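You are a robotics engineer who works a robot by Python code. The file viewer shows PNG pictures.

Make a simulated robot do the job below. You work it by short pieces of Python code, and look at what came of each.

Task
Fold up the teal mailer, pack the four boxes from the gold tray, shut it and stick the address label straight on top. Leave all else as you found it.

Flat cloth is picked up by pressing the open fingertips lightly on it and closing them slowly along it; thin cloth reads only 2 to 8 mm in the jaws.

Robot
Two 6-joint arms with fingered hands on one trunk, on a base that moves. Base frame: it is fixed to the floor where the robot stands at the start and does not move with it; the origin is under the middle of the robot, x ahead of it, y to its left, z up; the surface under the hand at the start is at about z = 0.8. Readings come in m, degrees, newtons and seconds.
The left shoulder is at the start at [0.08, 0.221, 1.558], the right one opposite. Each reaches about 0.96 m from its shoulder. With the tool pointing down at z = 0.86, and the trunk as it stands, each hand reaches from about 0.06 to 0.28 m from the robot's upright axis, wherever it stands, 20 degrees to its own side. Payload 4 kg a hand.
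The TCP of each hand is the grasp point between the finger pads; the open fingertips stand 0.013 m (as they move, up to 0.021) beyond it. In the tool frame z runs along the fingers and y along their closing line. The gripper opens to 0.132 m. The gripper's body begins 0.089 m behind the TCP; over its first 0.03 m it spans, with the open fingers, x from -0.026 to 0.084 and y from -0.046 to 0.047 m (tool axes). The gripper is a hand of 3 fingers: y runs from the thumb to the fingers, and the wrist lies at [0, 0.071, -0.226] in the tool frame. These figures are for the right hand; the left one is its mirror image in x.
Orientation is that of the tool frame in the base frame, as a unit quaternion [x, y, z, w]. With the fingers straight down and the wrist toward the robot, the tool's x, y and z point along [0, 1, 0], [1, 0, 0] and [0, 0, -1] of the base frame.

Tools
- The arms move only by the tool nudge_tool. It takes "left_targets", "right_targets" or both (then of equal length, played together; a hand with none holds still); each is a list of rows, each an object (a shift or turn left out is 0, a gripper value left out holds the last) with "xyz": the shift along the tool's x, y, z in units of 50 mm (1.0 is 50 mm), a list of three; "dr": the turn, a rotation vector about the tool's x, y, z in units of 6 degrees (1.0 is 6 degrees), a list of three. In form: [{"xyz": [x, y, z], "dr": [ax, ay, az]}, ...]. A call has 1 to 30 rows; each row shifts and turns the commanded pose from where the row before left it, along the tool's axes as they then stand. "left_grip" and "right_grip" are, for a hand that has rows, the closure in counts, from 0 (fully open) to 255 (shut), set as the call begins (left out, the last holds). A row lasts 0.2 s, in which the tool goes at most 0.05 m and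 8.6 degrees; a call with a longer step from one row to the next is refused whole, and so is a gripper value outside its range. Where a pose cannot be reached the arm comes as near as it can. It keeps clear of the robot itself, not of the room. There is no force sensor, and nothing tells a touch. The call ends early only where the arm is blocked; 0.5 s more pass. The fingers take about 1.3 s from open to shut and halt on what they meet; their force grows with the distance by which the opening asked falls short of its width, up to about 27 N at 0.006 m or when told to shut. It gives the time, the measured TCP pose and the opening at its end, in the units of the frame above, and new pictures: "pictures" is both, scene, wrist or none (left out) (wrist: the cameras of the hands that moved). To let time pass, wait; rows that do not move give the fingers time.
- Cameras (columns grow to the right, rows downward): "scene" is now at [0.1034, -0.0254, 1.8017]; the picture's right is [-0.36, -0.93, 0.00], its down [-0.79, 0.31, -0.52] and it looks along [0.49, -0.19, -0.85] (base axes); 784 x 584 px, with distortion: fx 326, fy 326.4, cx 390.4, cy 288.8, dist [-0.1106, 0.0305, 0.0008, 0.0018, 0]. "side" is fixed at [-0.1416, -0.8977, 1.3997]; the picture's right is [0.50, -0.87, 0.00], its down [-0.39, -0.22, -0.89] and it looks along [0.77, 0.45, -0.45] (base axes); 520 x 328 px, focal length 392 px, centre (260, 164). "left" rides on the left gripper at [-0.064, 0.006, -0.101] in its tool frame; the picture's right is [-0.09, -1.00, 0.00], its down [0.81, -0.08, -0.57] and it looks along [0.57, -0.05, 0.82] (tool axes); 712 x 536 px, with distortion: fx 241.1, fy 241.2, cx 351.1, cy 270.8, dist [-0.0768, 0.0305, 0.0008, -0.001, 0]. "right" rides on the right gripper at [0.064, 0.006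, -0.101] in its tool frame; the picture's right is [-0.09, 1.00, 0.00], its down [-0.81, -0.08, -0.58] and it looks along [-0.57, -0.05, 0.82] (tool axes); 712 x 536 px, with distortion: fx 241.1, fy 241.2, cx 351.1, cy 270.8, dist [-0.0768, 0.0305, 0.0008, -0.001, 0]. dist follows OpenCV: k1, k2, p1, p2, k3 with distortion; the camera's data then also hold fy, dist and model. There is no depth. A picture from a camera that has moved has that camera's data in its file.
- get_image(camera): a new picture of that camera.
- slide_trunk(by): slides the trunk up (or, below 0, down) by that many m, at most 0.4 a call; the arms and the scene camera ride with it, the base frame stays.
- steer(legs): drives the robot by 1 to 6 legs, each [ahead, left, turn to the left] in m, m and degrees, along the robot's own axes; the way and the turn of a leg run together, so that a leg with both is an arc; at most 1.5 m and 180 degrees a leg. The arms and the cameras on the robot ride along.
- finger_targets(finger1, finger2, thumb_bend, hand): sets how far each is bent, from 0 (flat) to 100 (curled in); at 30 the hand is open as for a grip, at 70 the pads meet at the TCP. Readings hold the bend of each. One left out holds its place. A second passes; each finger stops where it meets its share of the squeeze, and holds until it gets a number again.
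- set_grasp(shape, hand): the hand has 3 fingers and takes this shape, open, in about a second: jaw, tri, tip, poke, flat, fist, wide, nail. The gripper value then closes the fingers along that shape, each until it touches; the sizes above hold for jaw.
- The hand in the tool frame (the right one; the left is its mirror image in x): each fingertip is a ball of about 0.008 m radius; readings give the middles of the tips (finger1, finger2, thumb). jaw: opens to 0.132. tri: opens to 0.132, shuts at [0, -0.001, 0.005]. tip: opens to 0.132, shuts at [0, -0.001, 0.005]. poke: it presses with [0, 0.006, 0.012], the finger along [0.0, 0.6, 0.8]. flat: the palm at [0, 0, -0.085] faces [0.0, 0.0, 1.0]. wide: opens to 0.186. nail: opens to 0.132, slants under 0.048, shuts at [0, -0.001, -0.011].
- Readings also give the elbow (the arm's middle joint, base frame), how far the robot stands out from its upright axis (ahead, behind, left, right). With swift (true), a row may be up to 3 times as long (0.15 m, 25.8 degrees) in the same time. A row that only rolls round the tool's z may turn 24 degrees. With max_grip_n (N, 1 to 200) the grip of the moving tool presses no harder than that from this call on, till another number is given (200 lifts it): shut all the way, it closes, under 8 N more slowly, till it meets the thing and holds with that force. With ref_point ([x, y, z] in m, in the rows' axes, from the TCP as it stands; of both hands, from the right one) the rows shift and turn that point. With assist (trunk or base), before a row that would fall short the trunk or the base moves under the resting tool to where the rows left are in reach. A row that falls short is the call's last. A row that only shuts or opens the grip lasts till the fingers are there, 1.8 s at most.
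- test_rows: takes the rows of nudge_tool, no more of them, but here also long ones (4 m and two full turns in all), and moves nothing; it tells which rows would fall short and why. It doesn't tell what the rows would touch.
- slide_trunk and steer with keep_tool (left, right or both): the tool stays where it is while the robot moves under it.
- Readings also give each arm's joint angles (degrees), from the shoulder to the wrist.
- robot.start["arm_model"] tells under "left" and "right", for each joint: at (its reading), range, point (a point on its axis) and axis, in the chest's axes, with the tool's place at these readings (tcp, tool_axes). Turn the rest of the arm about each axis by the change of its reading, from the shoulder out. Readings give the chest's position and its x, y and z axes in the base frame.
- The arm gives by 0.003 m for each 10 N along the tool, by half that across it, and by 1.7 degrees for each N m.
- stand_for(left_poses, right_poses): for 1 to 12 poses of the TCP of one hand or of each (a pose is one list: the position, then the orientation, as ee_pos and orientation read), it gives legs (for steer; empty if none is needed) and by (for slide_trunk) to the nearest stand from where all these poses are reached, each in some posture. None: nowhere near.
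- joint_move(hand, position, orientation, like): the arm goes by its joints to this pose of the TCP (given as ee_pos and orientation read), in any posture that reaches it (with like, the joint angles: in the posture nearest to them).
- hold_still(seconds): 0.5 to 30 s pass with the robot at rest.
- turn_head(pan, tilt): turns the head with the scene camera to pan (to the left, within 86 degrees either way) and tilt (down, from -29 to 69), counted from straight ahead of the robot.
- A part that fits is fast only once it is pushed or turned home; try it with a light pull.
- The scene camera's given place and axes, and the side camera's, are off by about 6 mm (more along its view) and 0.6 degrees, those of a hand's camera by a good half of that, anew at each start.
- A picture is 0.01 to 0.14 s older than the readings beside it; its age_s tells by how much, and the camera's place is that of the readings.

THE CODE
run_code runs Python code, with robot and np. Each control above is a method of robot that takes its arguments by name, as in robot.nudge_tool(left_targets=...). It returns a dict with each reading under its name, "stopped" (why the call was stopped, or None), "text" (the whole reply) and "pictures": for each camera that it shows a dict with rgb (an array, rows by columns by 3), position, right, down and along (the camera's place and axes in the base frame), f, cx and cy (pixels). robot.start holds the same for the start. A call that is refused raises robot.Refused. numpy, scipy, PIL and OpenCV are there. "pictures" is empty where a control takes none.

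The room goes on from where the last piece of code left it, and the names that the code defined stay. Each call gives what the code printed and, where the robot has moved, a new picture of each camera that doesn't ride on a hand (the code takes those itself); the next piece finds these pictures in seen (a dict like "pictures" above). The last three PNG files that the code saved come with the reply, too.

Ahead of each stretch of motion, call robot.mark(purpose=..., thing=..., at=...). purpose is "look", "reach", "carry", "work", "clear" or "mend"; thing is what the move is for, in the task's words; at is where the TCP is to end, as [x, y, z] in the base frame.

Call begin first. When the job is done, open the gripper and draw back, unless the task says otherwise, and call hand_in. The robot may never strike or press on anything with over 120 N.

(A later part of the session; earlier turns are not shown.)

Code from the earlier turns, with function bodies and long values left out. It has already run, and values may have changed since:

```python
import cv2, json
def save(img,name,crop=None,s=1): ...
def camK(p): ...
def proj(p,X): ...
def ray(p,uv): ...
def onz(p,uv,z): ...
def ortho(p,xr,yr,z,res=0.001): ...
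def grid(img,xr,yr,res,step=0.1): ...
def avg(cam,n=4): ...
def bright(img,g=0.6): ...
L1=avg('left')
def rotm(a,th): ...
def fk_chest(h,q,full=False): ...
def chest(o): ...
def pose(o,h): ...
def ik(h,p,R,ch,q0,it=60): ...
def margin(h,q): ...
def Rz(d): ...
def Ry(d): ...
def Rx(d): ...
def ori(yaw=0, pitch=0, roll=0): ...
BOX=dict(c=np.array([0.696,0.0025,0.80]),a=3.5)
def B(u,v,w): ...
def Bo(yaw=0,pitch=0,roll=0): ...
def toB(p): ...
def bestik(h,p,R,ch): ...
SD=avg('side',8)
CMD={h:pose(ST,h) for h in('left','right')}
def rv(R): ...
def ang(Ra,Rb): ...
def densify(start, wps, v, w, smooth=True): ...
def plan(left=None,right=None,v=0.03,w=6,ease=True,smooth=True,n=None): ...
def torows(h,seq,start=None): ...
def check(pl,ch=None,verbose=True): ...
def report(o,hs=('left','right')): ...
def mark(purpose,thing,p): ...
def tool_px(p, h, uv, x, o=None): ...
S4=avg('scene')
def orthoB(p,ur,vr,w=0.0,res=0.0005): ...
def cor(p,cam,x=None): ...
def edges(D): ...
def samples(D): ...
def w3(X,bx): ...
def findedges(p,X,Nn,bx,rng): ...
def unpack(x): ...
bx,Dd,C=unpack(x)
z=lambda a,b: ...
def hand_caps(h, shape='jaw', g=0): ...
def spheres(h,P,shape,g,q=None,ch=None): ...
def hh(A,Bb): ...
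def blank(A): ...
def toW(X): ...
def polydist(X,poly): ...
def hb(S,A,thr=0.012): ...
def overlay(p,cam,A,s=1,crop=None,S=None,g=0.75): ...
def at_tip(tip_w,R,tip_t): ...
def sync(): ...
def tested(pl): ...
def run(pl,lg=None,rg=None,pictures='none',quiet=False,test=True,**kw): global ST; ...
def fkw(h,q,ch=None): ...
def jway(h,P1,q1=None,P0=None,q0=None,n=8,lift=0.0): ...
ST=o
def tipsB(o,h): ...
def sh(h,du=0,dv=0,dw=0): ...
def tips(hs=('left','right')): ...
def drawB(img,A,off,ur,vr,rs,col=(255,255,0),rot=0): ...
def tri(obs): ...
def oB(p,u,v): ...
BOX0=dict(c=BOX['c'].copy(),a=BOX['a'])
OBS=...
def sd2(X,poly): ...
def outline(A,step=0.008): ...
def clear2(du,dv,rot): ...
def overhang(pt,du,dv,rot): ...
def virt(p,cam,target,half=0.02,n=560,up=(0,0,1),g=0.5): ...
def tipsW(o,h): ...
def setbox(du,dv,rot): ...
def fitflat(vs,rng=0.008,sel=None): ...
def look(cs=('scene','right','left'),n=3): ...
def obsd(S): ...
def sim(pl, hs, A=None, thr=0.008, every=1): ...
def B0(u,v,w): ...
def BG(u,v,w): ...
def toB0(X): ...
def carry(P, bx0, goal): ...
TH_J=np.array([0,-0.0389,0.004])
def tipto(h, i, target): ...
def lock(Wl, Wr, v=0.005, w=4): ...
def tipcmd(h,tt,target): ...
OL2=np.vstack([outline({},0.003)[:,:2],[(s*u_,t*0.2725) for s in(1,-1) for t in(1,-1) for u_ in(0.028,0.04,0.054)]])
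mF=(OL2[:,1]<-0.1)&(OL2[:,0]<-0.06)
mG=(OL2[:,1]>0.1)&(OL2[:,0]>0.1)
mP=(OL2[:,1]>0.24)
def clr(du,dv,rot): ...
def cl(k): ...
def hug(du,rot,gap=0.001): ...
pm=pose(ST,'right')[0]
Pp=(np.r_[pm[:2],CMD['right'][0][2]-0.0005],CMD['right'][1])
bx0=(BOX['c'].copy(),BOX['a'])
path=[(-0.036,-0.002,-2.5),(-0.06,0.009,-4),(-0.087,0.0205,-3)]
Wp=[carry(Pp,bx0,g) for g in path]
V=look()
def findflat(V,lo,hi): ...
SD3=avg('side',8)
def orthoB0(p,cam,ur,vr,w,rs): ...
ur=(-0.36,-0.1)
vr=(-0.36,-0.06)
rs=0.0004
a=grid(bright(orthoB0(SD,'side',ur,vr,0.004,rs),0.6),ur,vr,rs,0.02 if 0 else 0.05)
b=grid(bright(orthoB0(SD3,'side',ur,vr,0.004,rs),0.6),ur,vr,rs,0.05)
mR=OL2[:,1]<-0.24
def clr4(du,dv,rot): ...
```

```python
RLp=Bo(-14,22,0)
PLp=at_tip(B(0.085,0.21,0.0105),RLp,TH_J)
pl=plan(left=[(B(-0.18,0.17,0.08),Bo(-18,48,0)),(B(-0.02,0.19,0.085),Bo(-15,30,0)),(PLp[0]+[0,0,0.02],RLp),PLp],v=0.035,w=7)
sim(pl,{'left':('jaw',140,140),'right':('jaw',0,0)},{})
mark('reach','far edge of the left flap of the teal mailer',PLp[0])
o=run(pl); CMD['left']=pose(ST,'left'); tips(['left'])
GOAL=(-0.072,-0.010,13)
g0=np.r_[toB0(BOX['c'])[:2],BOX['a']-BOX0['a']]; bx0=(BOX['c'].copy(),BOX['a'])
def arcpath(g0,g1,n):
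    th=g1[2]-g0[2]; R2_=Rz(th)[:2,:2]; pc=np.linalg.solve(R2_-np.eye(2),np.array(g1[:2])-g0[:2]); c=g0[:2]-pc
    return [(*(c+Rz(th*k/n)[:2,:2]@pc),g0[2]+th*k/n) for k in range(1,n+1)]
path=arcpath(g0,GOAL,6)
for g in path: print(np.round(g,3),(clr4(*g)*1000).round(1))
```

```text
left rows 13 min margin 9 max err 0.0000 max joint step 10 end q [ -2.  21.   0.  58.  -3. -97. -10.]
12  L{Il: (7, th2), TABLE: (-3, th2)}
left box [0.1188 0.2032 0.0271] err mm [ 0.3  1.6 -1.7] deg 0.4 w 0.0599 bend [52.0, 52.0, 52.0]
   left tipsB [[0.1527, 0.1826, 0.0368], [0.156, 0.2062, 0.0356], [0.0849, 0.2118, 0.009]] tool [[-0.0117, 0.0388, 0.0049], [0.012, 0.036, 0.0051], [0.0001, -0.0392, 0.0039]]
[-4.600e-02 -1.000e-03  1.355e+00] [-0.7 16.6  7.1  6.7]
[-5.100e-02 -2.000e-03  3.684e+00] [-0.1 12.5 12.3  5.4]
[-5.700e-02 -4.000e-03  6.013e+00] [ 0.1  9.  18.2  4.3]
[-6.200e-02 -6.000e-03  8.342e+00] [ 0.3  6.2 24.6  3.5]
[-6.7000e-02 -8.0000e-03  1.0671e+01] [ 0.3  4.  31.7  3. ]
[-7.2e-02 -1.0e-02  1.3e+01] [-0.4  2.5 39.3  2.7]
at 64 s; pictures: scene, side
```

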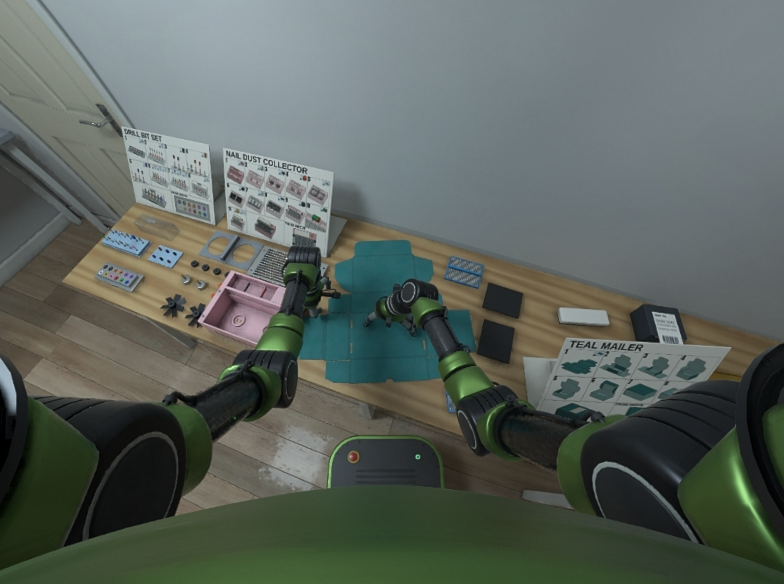

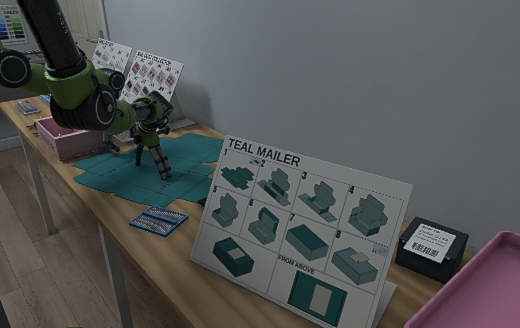

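```python
l0=tipto('left',2,(0.083,0.2115,0.006)); l1=tipto('left',2,(0.0775,0.2115,0.006))
pm=pose(ST,'right')[0]; r1=(np.r_[pm[:2],CMD['right'][0][2]+0.0008],CMD['right'][1])
WL=[l0,l1]+[carry(l1,bx0,g) for g in path]; WR=[r1,r1]+[carry(r1,bx0,g) for g in path]
mark('carry','teal mailer blank to the table edge',WL[-1][0])
o=run(lock(WL[:6],WR[:6],v=0.008))
V=look(); findflat(V,path[0],path[4]); tips(); print(np.round(path[3],3))
g=np.r_[toB0(BOX['c'])[:2],BOX['a']-BOX0['a']]; print(clr4(*g)*1000)
save(overlay(V['scene'],'scene',{},5,(270,225,520,425)),'b.png')
```

```text
left box [0.0577 0.2104 0.0268] err mm [ 1.6 -1.3  2.7] deg 0.2 w 0.0589 bend [52.0, 52.0, 52.0]
right box [ 0.0006 -0.0138  0.0123] err mm [ 2.3 -0.6  3. ] deg 0.3 w 0.131 bend [30.0, 30.0, 30.0]
fit [95] rms 0.20 offset [-0.0504 -0.0032] rot 3.54
fit [100, 32, 44] rms 0.95 offset [-0.0516 -0.0023] rot 3.53
   left tipsB [[0.1205, 0.1898, 0.0365], [0.1218, 0.2136, 0.0353], [0.052, 0.213, 0.0086]] tool [[-0.0117, 0.0388, 0.0049], [0.012, 0.036, 0.0051], [0.0004, -0.0378, 0.0045]]
   right tipsB [[0.0145, -0.087, 0.0064], [-0.0098, -0.0832, 0.0067], [0.0191, 0.0619, 0.0074]] tool [[0.0123, 0.0743, 0.0062], [-0.0123, 0.0732, 0.0058], [0.0005, -0.0742, 0.0046]]
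[-6.200e-02 -6.000e-03  8.342e+00]
[-0.62946376 13.11253097 12.37505325  5.06987508]
at 67 s; pictures: scene, side, b.png
```

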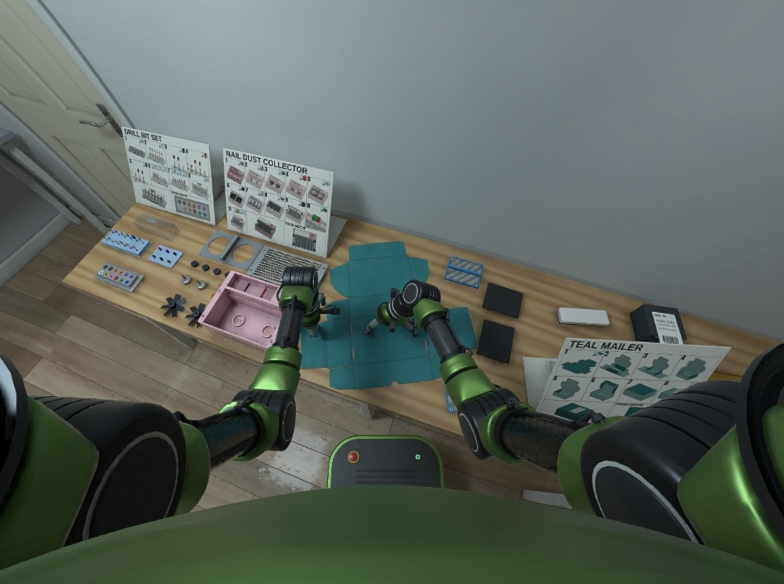

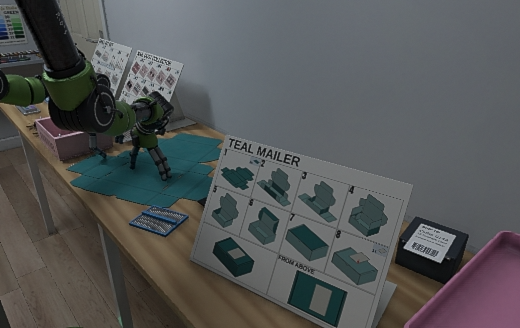

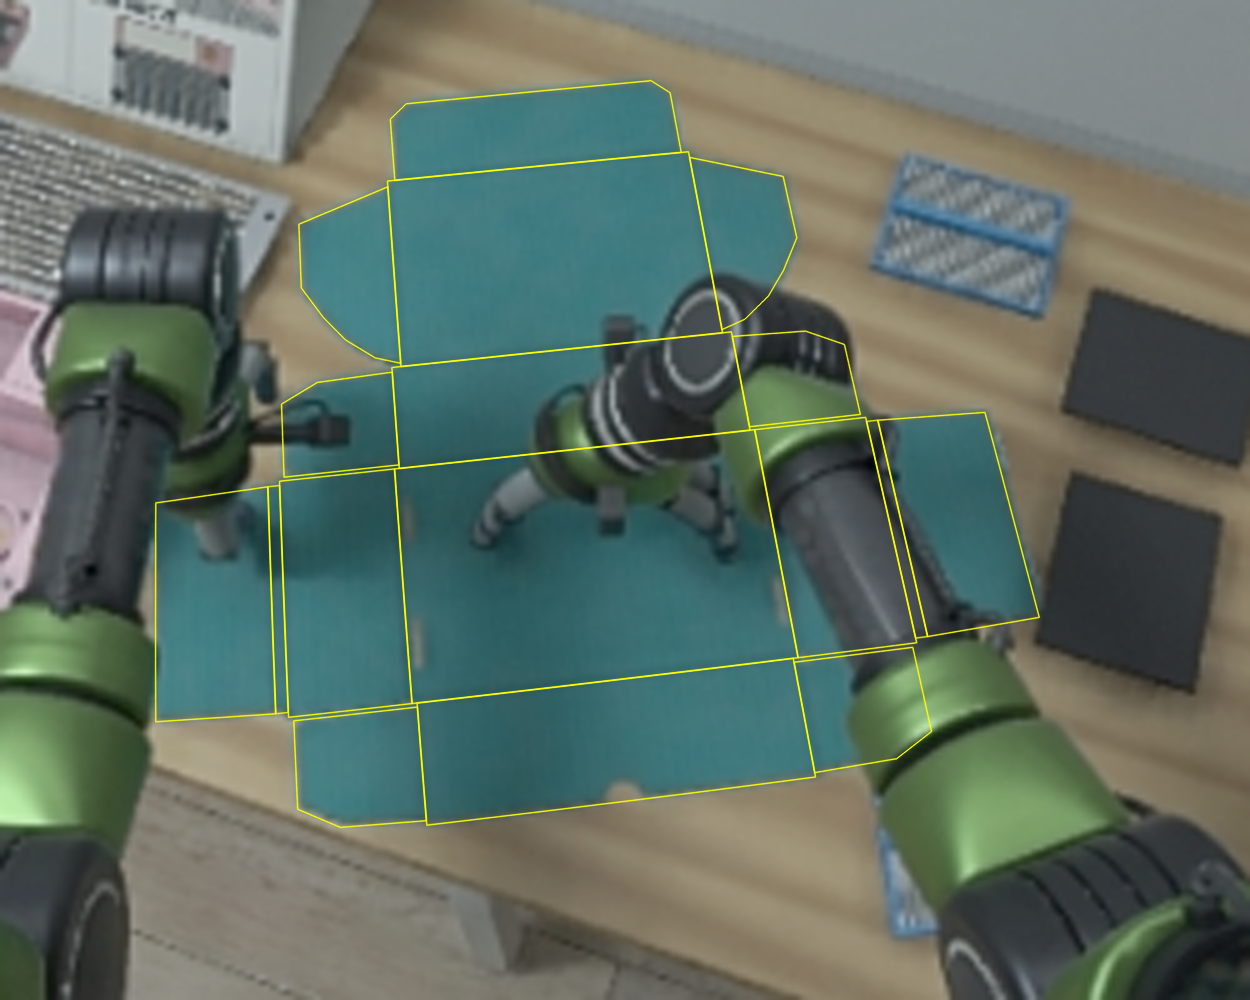

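```python
def twice(goal,k,n=5):
    g0=np.r_[toB0(BOX['c'])[:2],BOX['a']-BOX0['a']]; bx0=(BOX['c'].copy(),BOX['a'])
    th=goal[2]-g0[2]; pc=np.linalg.solve(Rz(th)[:2,:2]-np.eye(2),np.array(goal[:2])-g0[:2]); c=g0[:2]-pc
    gs=[(*(c+Rz(th*k*i/n)[:2,:2]@pc),g0[2]+th*k*i/n) for i in range(1,n+1)]
    return [carry(CMD['left'],bx0,g) for g in gs],[carry(CMD['right'],bx0,g) for g in gs]
WL,WR=twice((-0.0695,-0.009,12),1.6)
pl=lock(WL,WR,v=0.01); sim(pl,{'left':('jaw',140,140),'right':('jaw',0,0)},None,every=3)
mark('carry','teal mailer blank to the table edge',WL[-1][0])
o=run(pl)
V=look(); findflat(V,path[2],path[5]); tips()
g=np.r_[toB0(BOX['c'])[:2],BOX['a']-BOX0['a']]; print(clr4(*g)*1000,overhang((-0.1452,0.163),*g))
save(overlay(V['scene'],'scene',{},5,(270,225,520,425)),'b.png')
```

```text
left rows 10 min margin 12 max err 0.0001 max joint step 2 end q [  -3.   -3.    0.   88.    5. -102.   15.]
right rows 10 min margin 36 max err 0.0001 max joint step 2 end q [-18.   8.   0.  71.  41. -79.  85.]
2  L{TABLE: (-7, th2)} R{TABLE: (-1, f22)}
5  L{TABLE: (-7, th2)} R{TABLE: (-1, f22)}
8  L{TABLE: (-7, th2)} R{TABLE: (-1, f22)}
9  L{TABLE: (-7, th2)} R{TABLE: (-1, f22)}
left box [0.0028 0.2128 0.028 ] err mm [-0.7  0.5  3.9] deg 0.4 w 0.0596 bend [52.0, 52.0, 52.0]
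right box [-0.0128 -0.0175  0.0099] err mm [5.5 1.4 0.6] deg 0.7 w 0.1318 bend [30.0, 31.0, 29.0]
fit [81] rms 0.21 offset [-0.0628 -0.0078] rot 8.32
fit [94, 26, 42] rms 0.84 offset [-0.0639 -0.0074] rot 8.08
   left tipsB [[0.0704, 0.2034, 0.0379], [0.0679, 0.2271, 0.0366], [-0.0028, 0.2151, 0.0095]] tool [[-0.0117, 0.0388, 0.0049], [0.012, 0.036, 0.0051], [-0.0001, -0.0397, 0.0039]]
   right tipsB [[0.0138, -0.0866, 0.0054], [-0.01, -0.0867, 0.0045], [-0.004, 0.061, 0.0049]] tool [[0.0117, 0.0741, 0.005], [-0.0121, 0.0731, 0.0056], [0.0005, -0.0742, 0.0046]]
[-2.33353247  9.19510244 26.60194113  0.818575  ] 0.01689939075657742
at 69 s; pictures: scene, side, b.png
```

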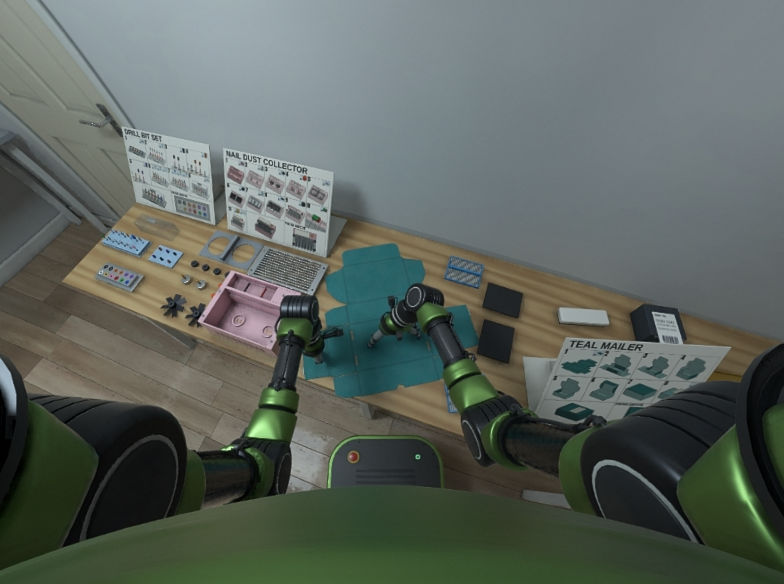

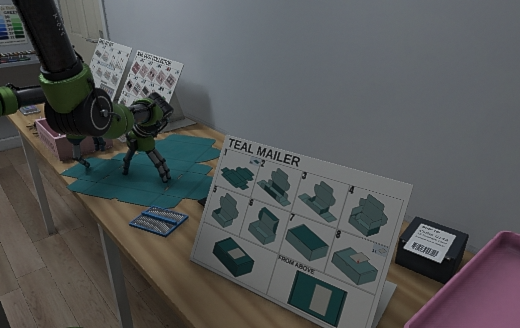

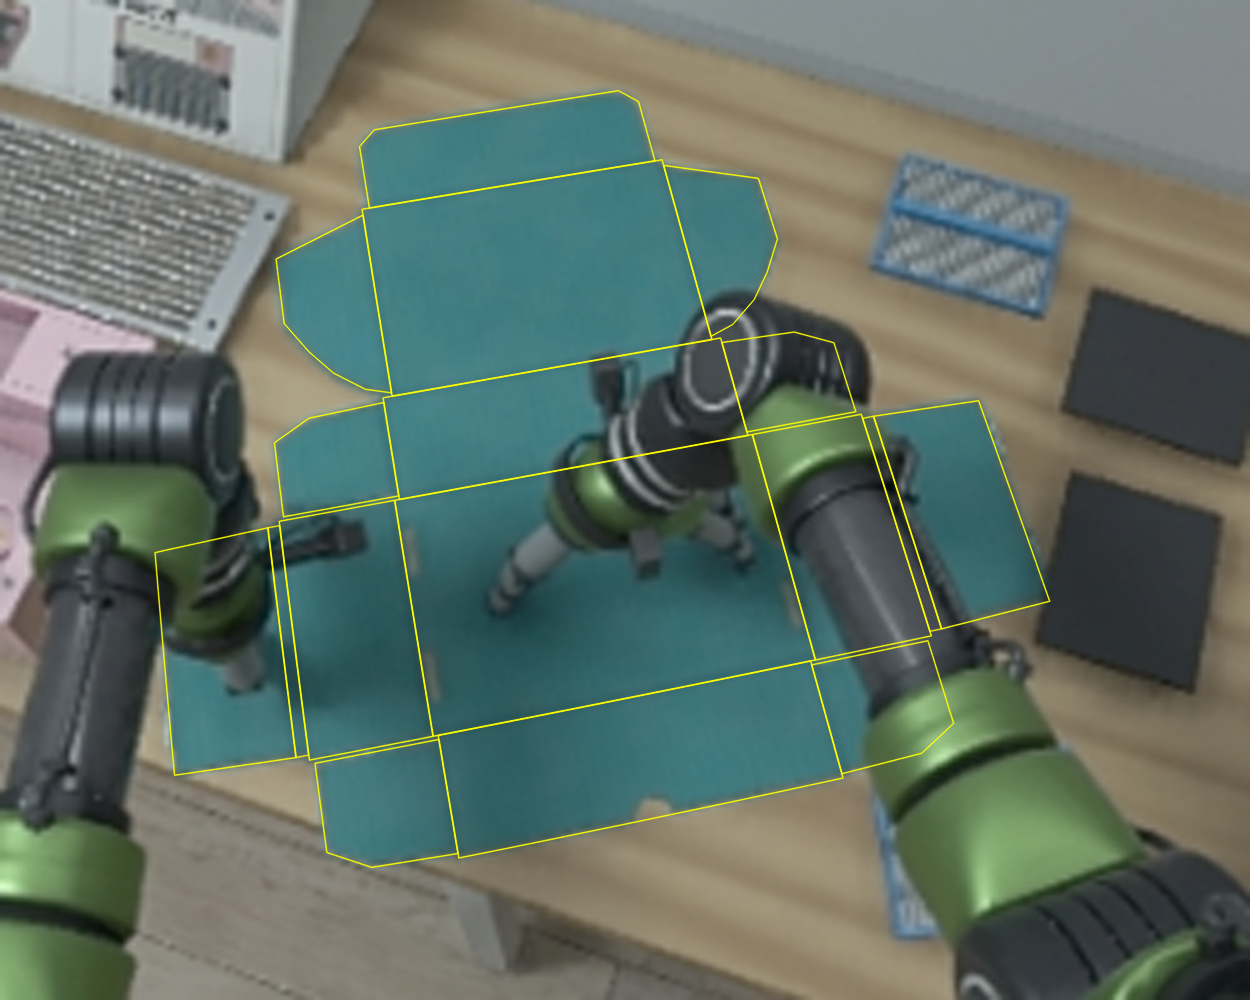

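```python
TH_J=np.array([0,-0.039,0.004])
RLs=Bo(-22,62,0)
PLw=at_tip(B(-0.168,0.172,-0.017),RLs,TH_J)
PRh=(B(0.04,-0.033,0.0115+0.004),Bo(-98,0.3,0))
pl=plan(left=[sh('left',-0.003,0,0.02),(B(-0.08,0.2,0.07),Bo(-18,40,0)),(PLw[0]+[0.0,0,0.045],Bo(-21,58,0)),PLw],
        right=[sh('right',0.004,0,0.012),(PRh[0]+[0,0,0.006],PRh[1]),PRh],v=0.03,w=7)
sim(pl,{'left':('jaw',140,140),'right':('jaw',0,0)},{})
mark('reach','underside of the left front ear of the teal mailer',PLw[0])
o=run(pl); sync()
V=look(); fitflat(list(V.items())); tips()
img=overlay(V['left'],'left',{},2)
q=cor(V['left'],'left'); vv=np.linspace(0.05,0.35,30); E=np.array([B0(-0.269+0.425*v_,v_,-0.002) for v_ in vv]); u=proj(q,E)
cv2.polylines(img,[np.round(u*2).astype(np.int32)],False,(255,0,0),1); save(img,'a.png')
```

```text
left rows 11 min margin 9 max err 0.0002 max joint step 21 end q [-63. -38.   0.  99. -23. -50.  66.]
right rows 11 min margin 34 max err 0.0001 max joint step 1 end q [-15.  13.   0.  65.  41. -74.  91.]
0  R{base: (2, f22), TABLE: (4, f22)}
1  R{base: (7, f22)}
9  R{base: (8, f12)}
10  R{base: (3, f12), Sr: (6, f12), TABLE: (5, f12)}
left box [-0.1566  0.1681  0.0189] err mm [-2.3  1.7 -0.5] deg 0.5 w 0.06 bend [52.0, 52.0, 52.0]
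right box [ 0.0421 -0.0337  0.0138] err mm [ 2.1 -0.7 -1.7] deg 0.3 w 0.1306 bend [29.0, 30.0, 31.0]
fit [106, 25, 39] rms 0.64 offset [-0.0638 -0.0076] rot 8.28
   left tipsB [[-0.1396, 0.1497, 0.0508], [-0.1318, 0.1721, 0.0483], [-0.1703, 0.1744, -0.018]] tool [[-0.0117, 0.0388, 0.0049], [0.012, 0.036, 0.0051], [-0.0001, -0.0397, 0.0039]]
   right tipsB [[0.0428, -0.1093, 0.0093], [0.0202, -0.1047, 0.0099], [0.0529, 0.0397, 0.0084]] tool [[0.0117, 0.0747, 0.0052], [-0.0113, 0.0734, 0.0046], [0.0005, -0.0742, 0.0046]]
at 73 s; pictures: scene, side, a.png
```

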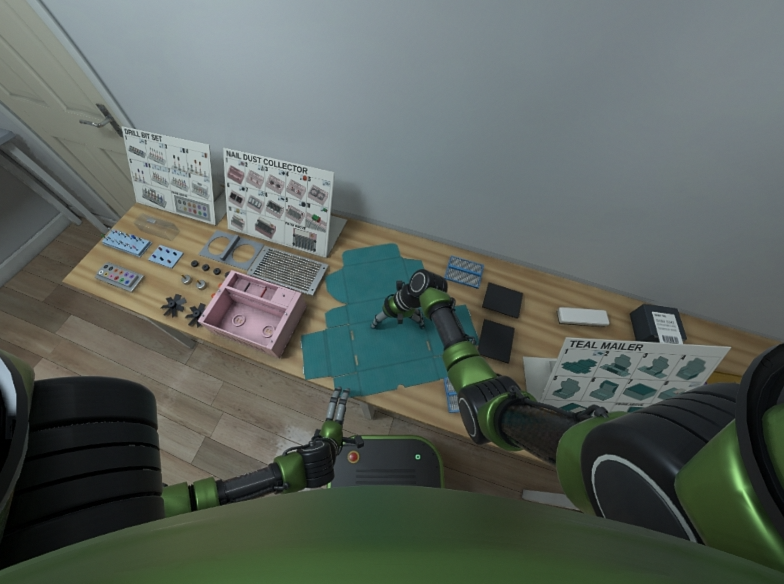

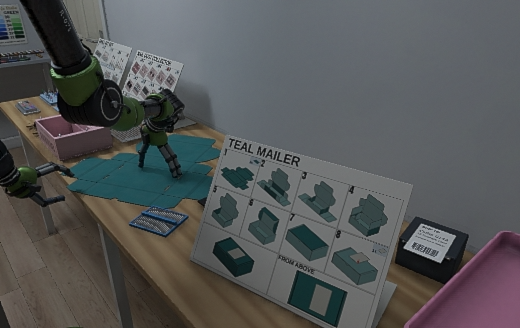

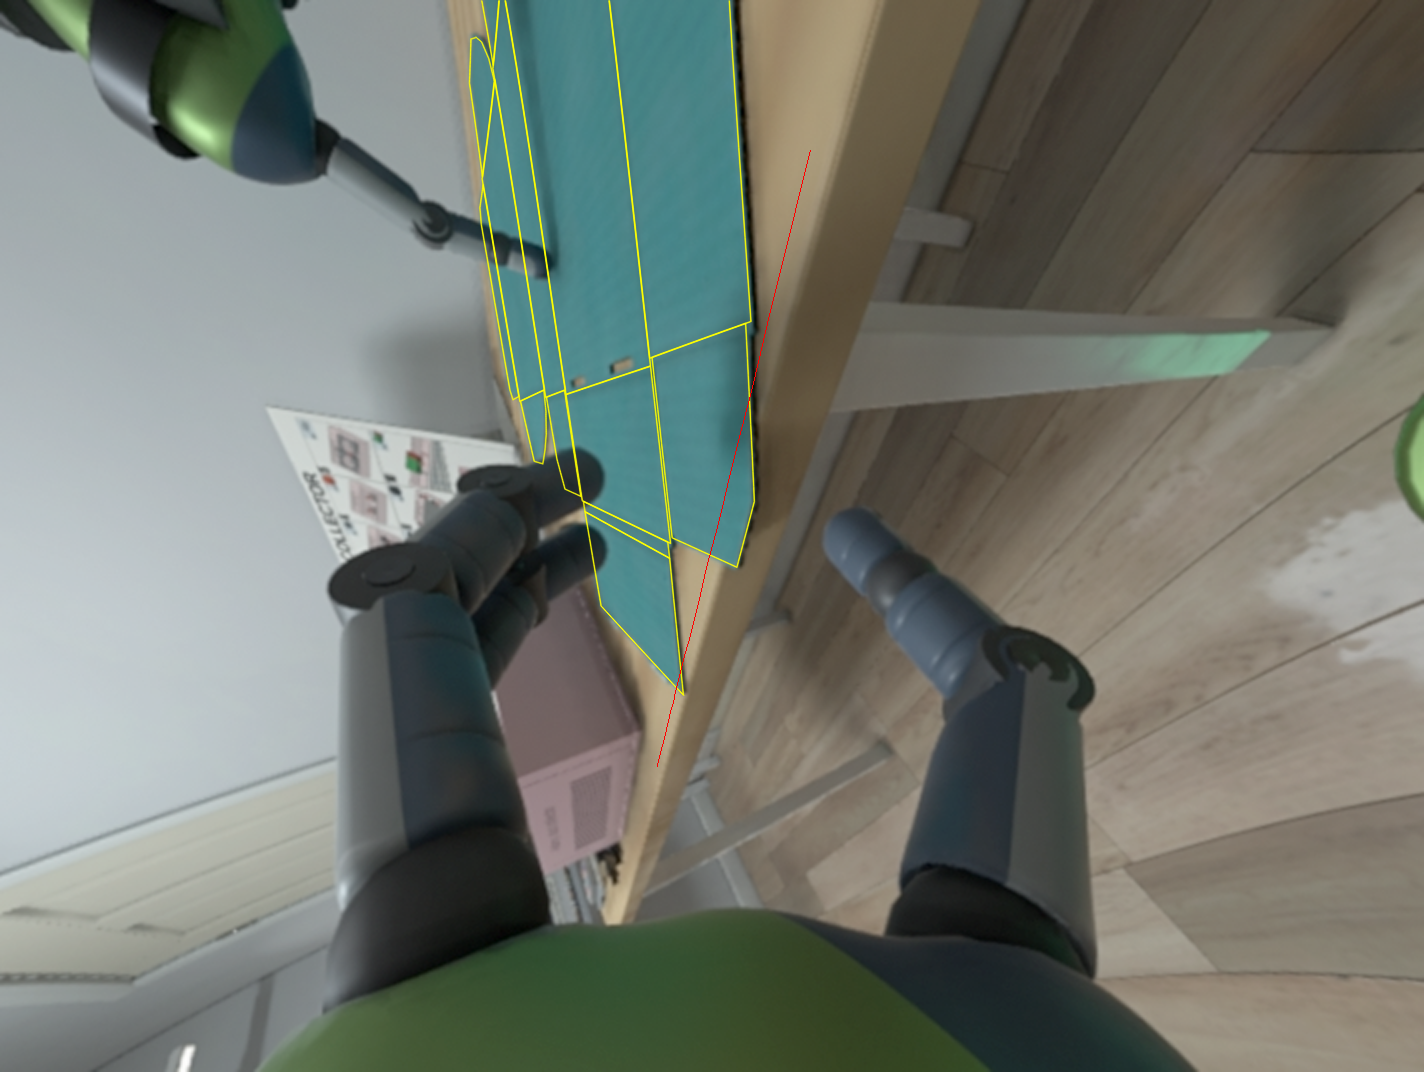

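```python
Lv4=avg('left',6); q=cor(Lv4,'left')
save(overlay(Lv4,'left',None,6,(320,100,480,370),g=0.8),'a.png')
pts=np.array([(878,5),(822,175),(775,350),(712,570),(676,690),(640,810)])/2
for zz in(-0.002,-0.005):
    E=toB0(onz(q,pts,BOX0['c'][2]+zz)); print(zz,E[:,:2].round(4).tolist(),np.polyfit(E[:,1],E[:,0],1).round(4))
pts2=np.array([(978,5),(872,300),(790,515),(752,615),(690,770)])/2
for zz in(-0.022,-0.027,-0.032):
    E=toB0(onz(q,pts2,BOX0['c'][2]+zz)); print('bottom',zz,np.polyfit(E[:,1],E[:,0],1).round(4))
ur=(-0.32,-0.1); vr=(-0.15,0.35); rs=0.0004
save(np.vstack([grid(bright(orthoB0(S4,'scene',ur,vr,-0.002,rs),0.8),ur,vr,rs,0.05),grid(bright(orthoB0(L1,'left',(-0.22,-0.02),(0.15,0.65),-0.002,rs),0.8),(-0.22,-0.02),(0.15,0.65),rs,0.05)[:,:1250]]),'b.png')
print(toB0(q['position']),toB0(B(-0.1452,0.163,0)),toB0(B(-0.132,0.187,0)))
```

```text
-0.002 [[-0.2639, 0.0344], [-0.2519, 0.0556], [-0.2369, 0.0907], [-0.2012, 0.1689], [-0.1606, 0.2556], [-0.0689, 0.4516]] [ 0.4649 -0.2791]
-0.005 [[-0.2609, 0.0323], [-0.2485, 0.0544], [-0.2328, 0.0908], [-0.1958, 0.1719], [-0.1536, 0.2619], [-0.0585, 0.4654]] [ 0.4649 -0.2751]
bottom -0.022 [ 0.4298 -0.283 ]
bottom -0.027 [ 0.4298 -0.278 ]
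bottom -0.032 [ 0.4298 -0.2731]
[-0.34440142  0.08807292  0.07747004] [-0.23092266  0.13282191  0.        ] [-0.22131553  0.15847231  0.        ]
at 73 s; pictures: a.png, b.png
```

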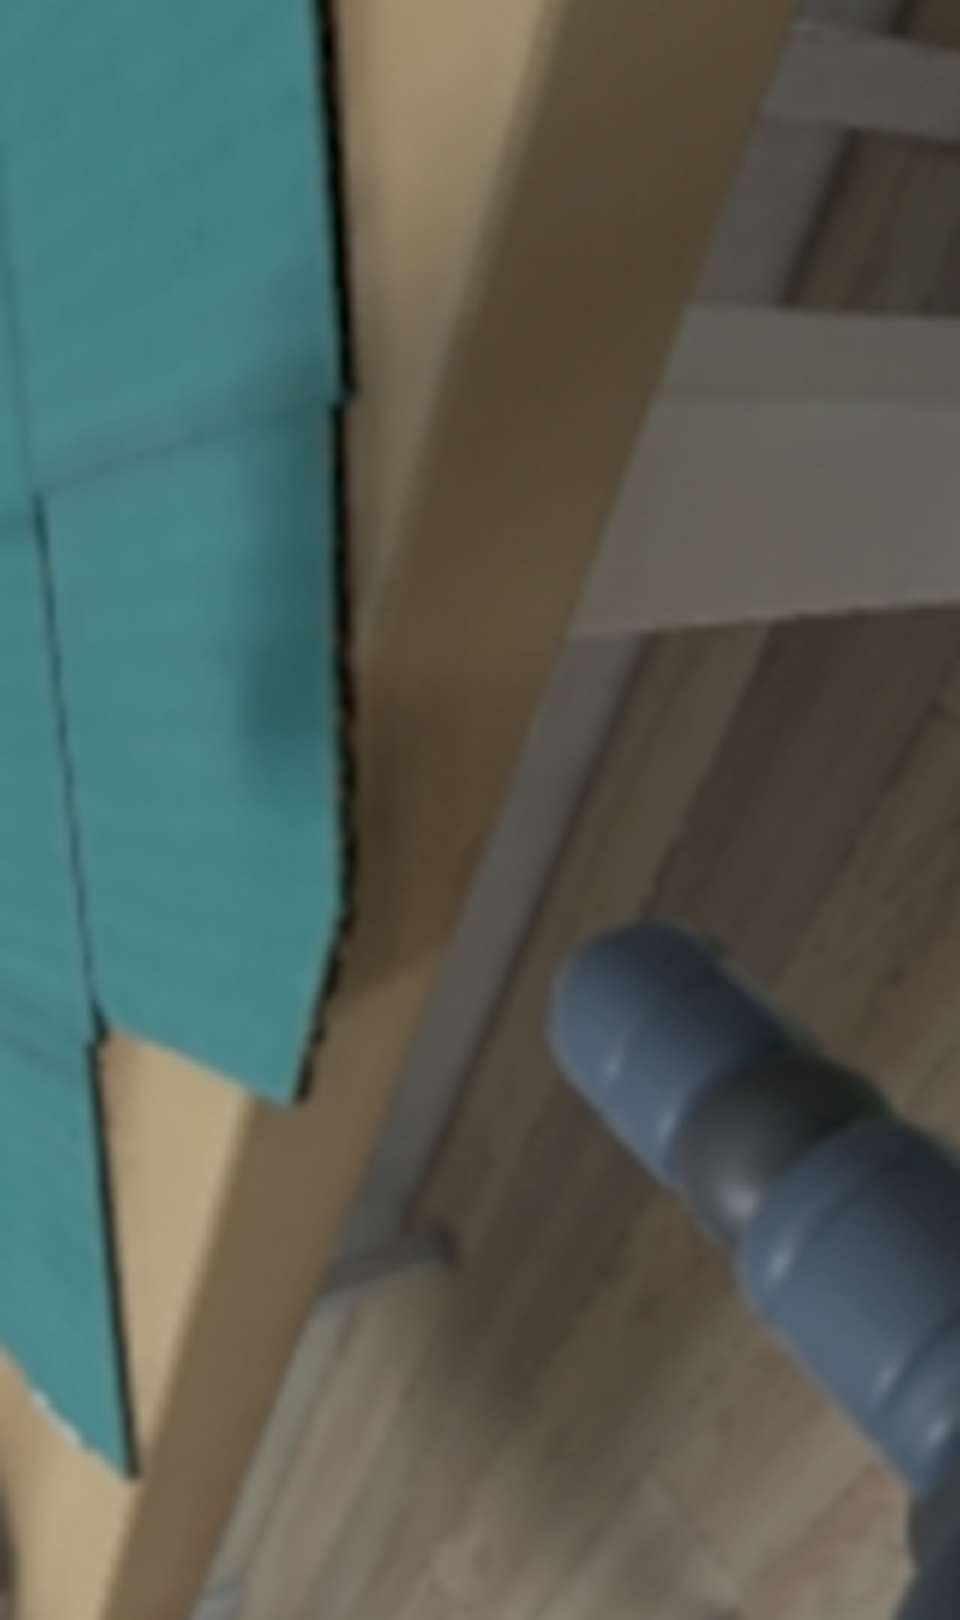

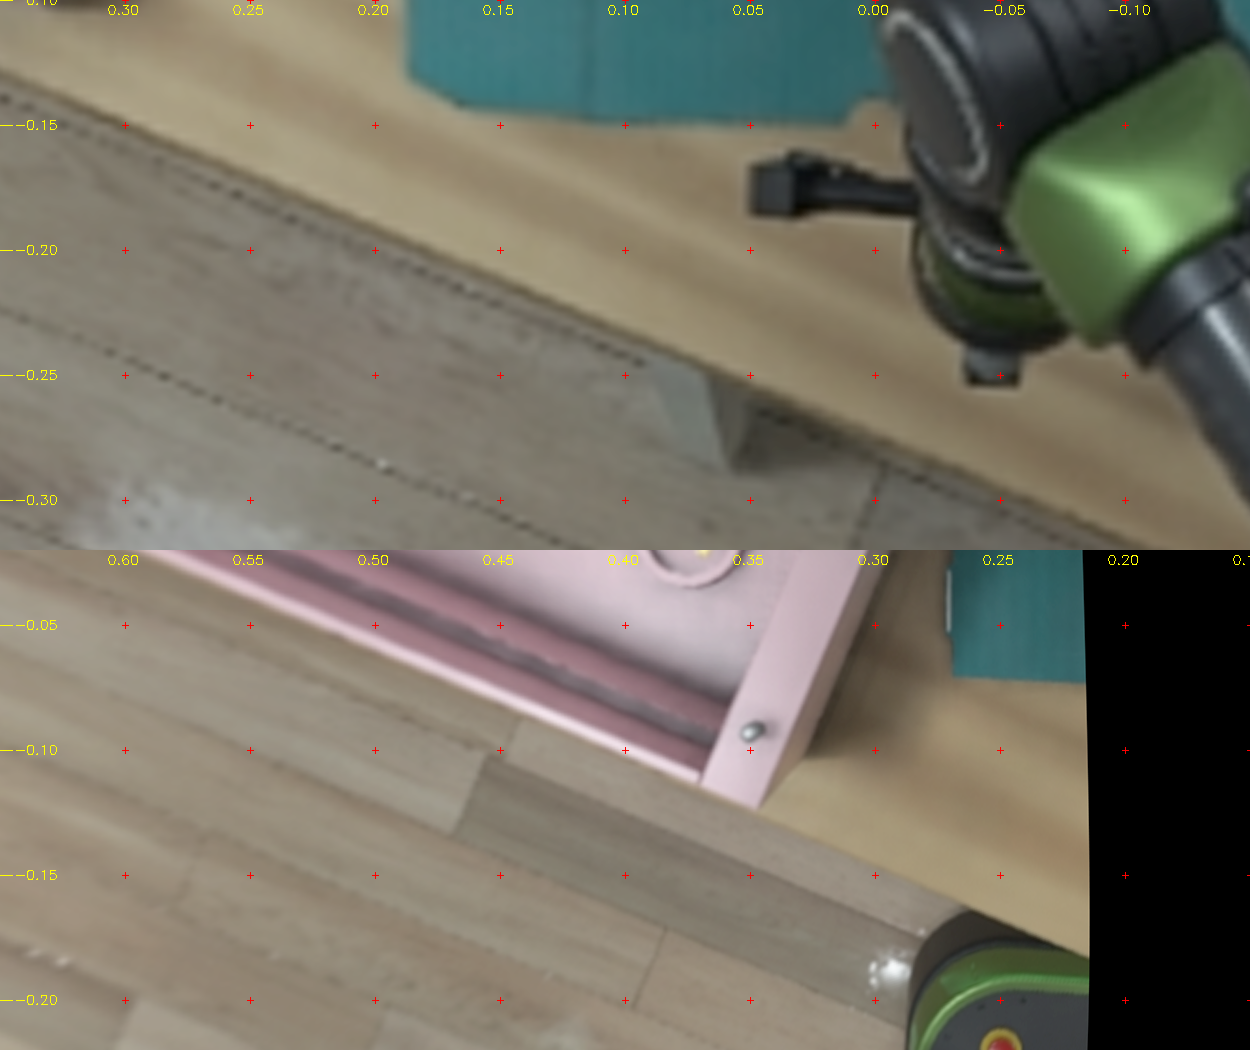

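```python
def overhang(pt,du,dv,rot):
    X=Rz(rot)[:2,:2]@np.array(pt)+[du,dv]; return ((-0.2755+0.43*X[1])-X[0])*0.919
TH_L=np.array(ST['left_fingertips'][2]); RLc=CMD['left'][1]
WL=[at_tip(B0(*p_),RLc,TH_L) for p_ in((-0.2240,0.1448,-0.016),(-0.2240,0.1448,-0.003),(-0.2215,0.1437,0.004),(-0.215,0.141,0.0085),(-0.208,0.134,0.009))]
r1=sh('right',dw=-0.006)
mark('work','left front ear of the teal mailer, to get under the front wall',WL[-1][0])
o=run(lock(WL,[r1]*5,v=0.006)); tips()
V=look()
save(overlay(V['left'],'left',{},2),'a.png'); save(overlay(V['right'],'right',{},2),'b.png')
```

```text
left box [-0.1178  0.1644  0.0434] err mm [-9.6  9.1 -2.5] deg 2.6 w 0.0643 bend [52.0, 52.0, 48.0]
right box [ 0.0399 -0.0319  0.0119] err mm [-2.   1.7  4.1] deg 0.5 w 0.1321 bend [30.0, 30.0, 27.0]
   left tipsB [[-0.1004, 0.1441, 0.0742], [-0.0926, 0.1666, 0.0721], [-0.1346, 0.1722, 0.0038]] tool [[-0.0117, 0.0388, 0.0049], [0.012, 0.036, 0.0051], [0.0002, -0.0435, 0.004]]
   right tipsB [[0.041, -0.1068, 0.0074], [0.0178, -0.1028, 0.0078], [0.0514, 0.0414, 0.0066]] tool [[0.0122, 0.0739, 0.0052], [-0.0113, 0.0734, 0.0046], [0.0005, -0.0742, 0.0046]]
at 76 s; pictures: scene, side, a.png, b.png
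```

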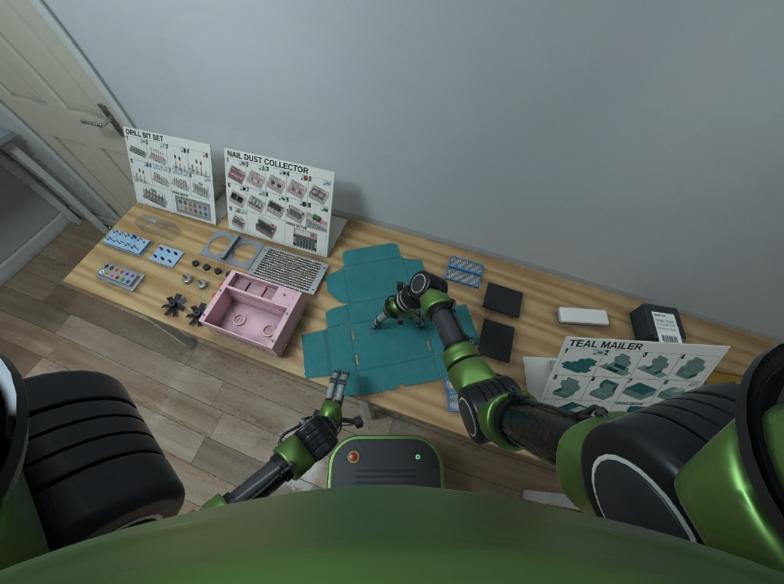

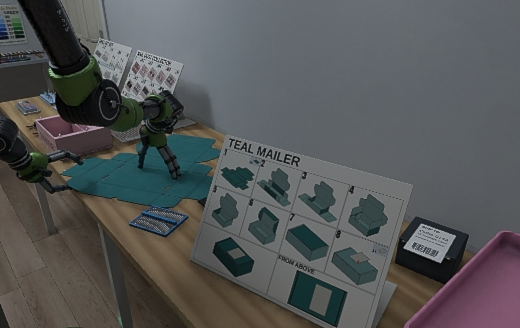

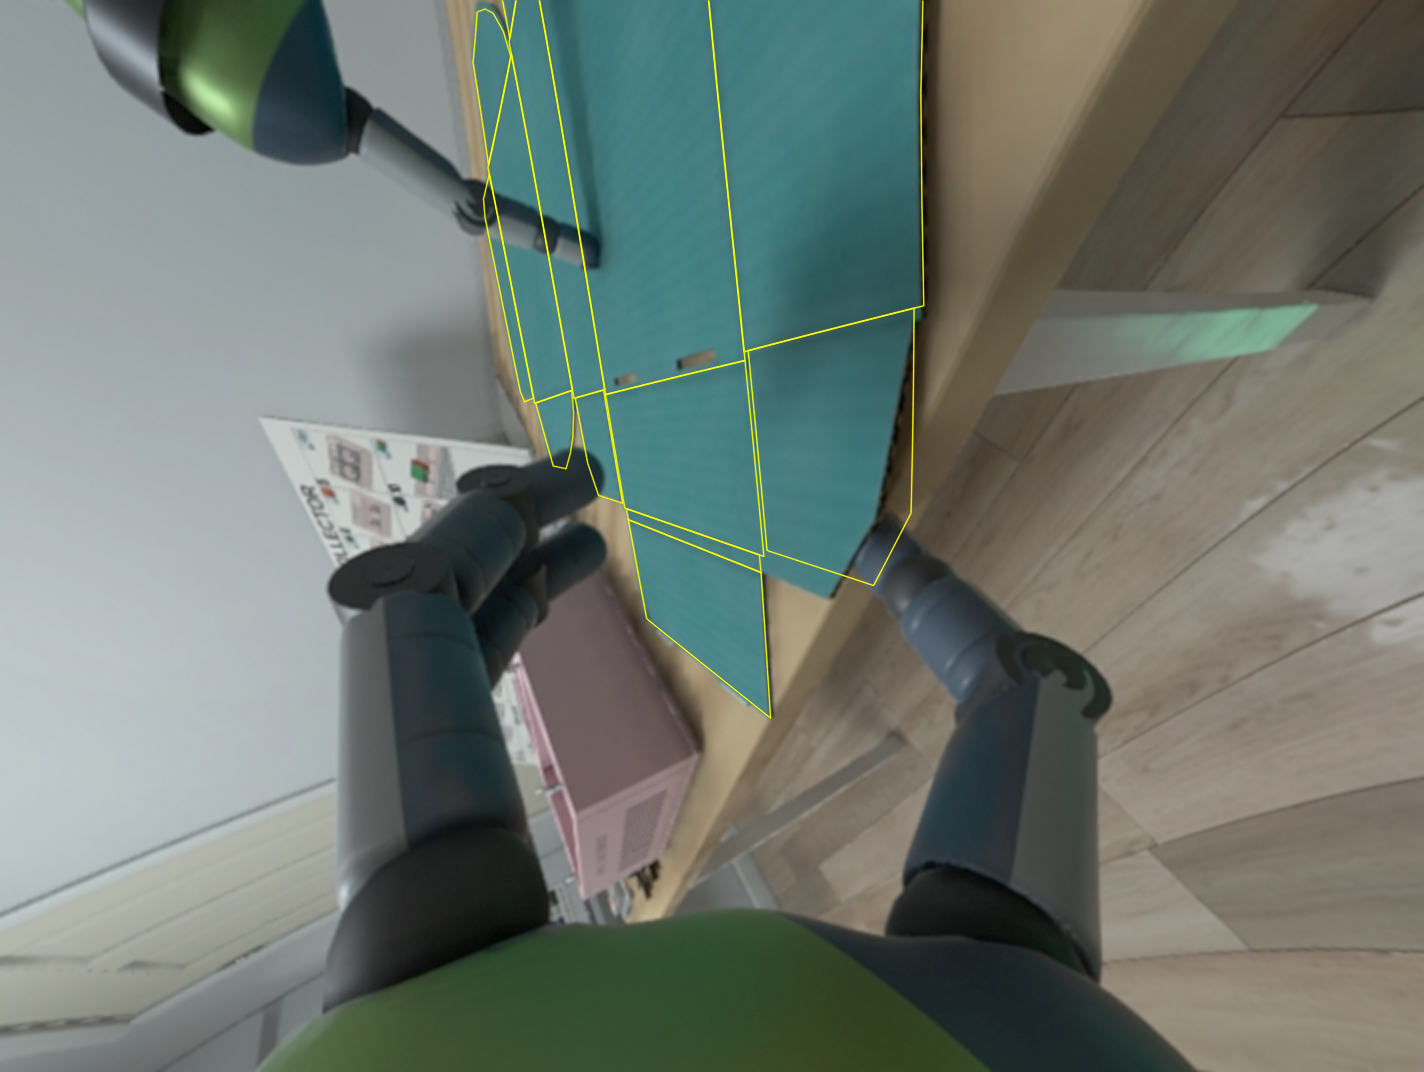

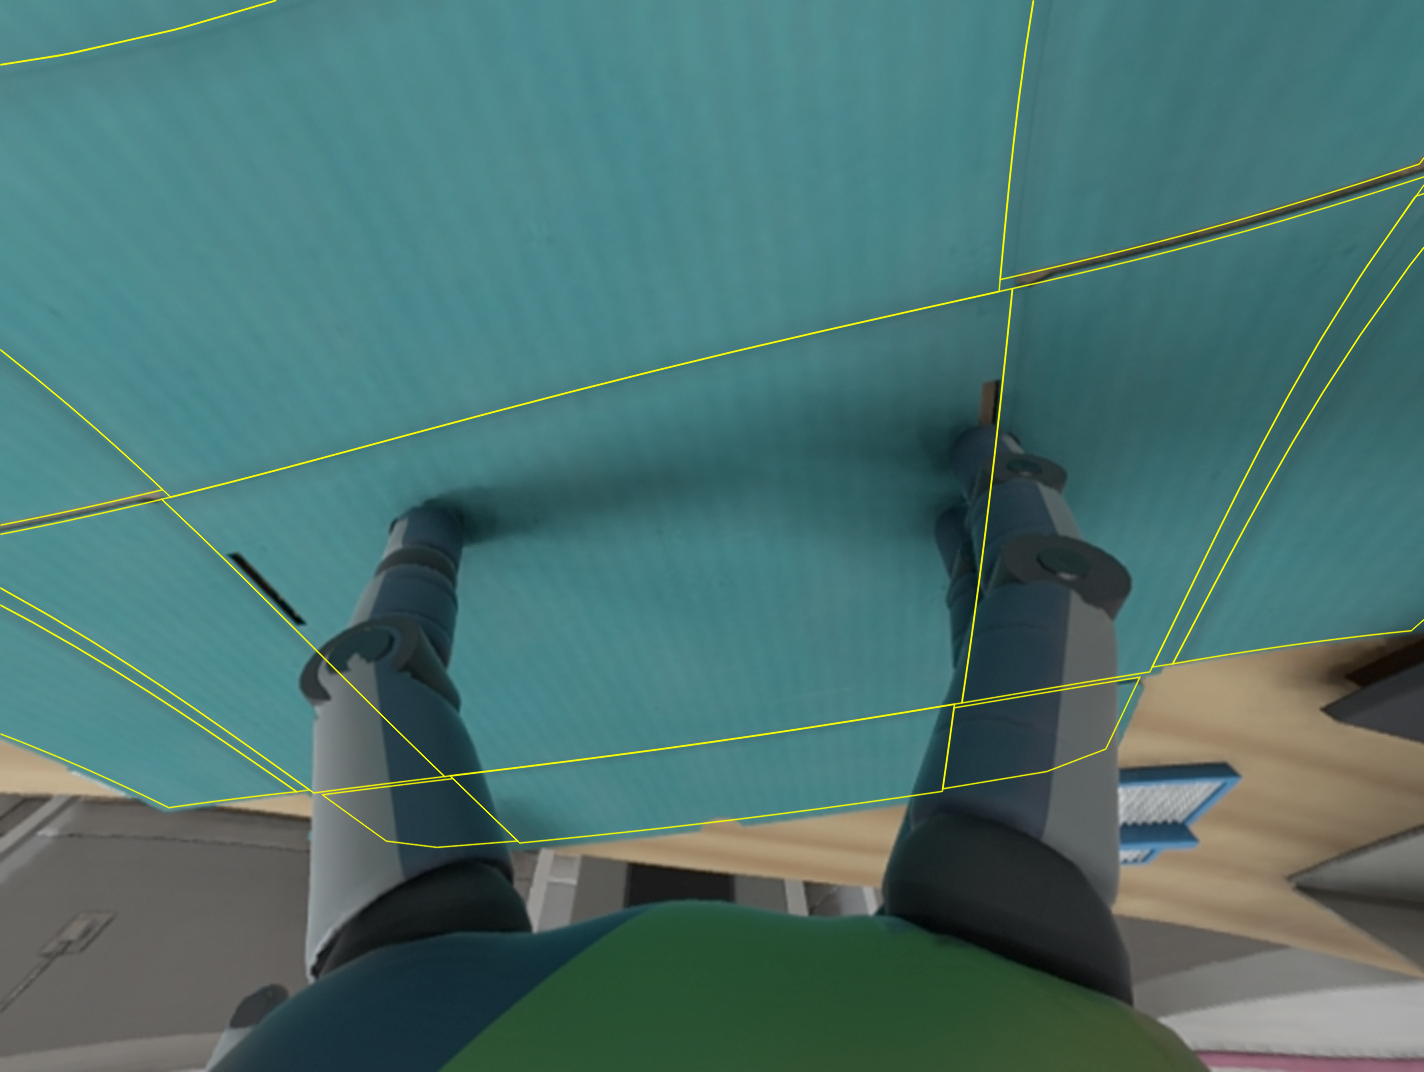

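```python
WL=[at_tip(B(*p_),RLc,TH_L) for p_ in((-0.134,0.169,0.012),(-0.131,0.163,0.0135),(-0.128,0.150,0.0135))]
mark('work','left front ear of the teal mailer, to get under the front wall',WL[-1][0])
o=run(plan(left=WL,v=0.006,ease=False)); tips(['left'])
V=look()
save(overlay(V['left'],'left',{'F':3,'eFl':25},2),'a.png')
```

```text
left box [-0.1117  0.1428  0.0523] err mm [ 2.2 -1.7  1.9] deg 0.3 w 0.0614 bend [52.0, 52.0, 50.0]
   left tipsB [[-0.0952, 0.1236, 0.0843], [-0.0874, 0.146, 0.0817], [-0.1263, 0.1493, 0.0143]] tool [[-0.0117, 0.0388, 0.0049], [0.012, 0.036, 0.0051], [0.0006, -0.041, 0.0036]]
at 78 s; pictures: scene, side, a.png
```

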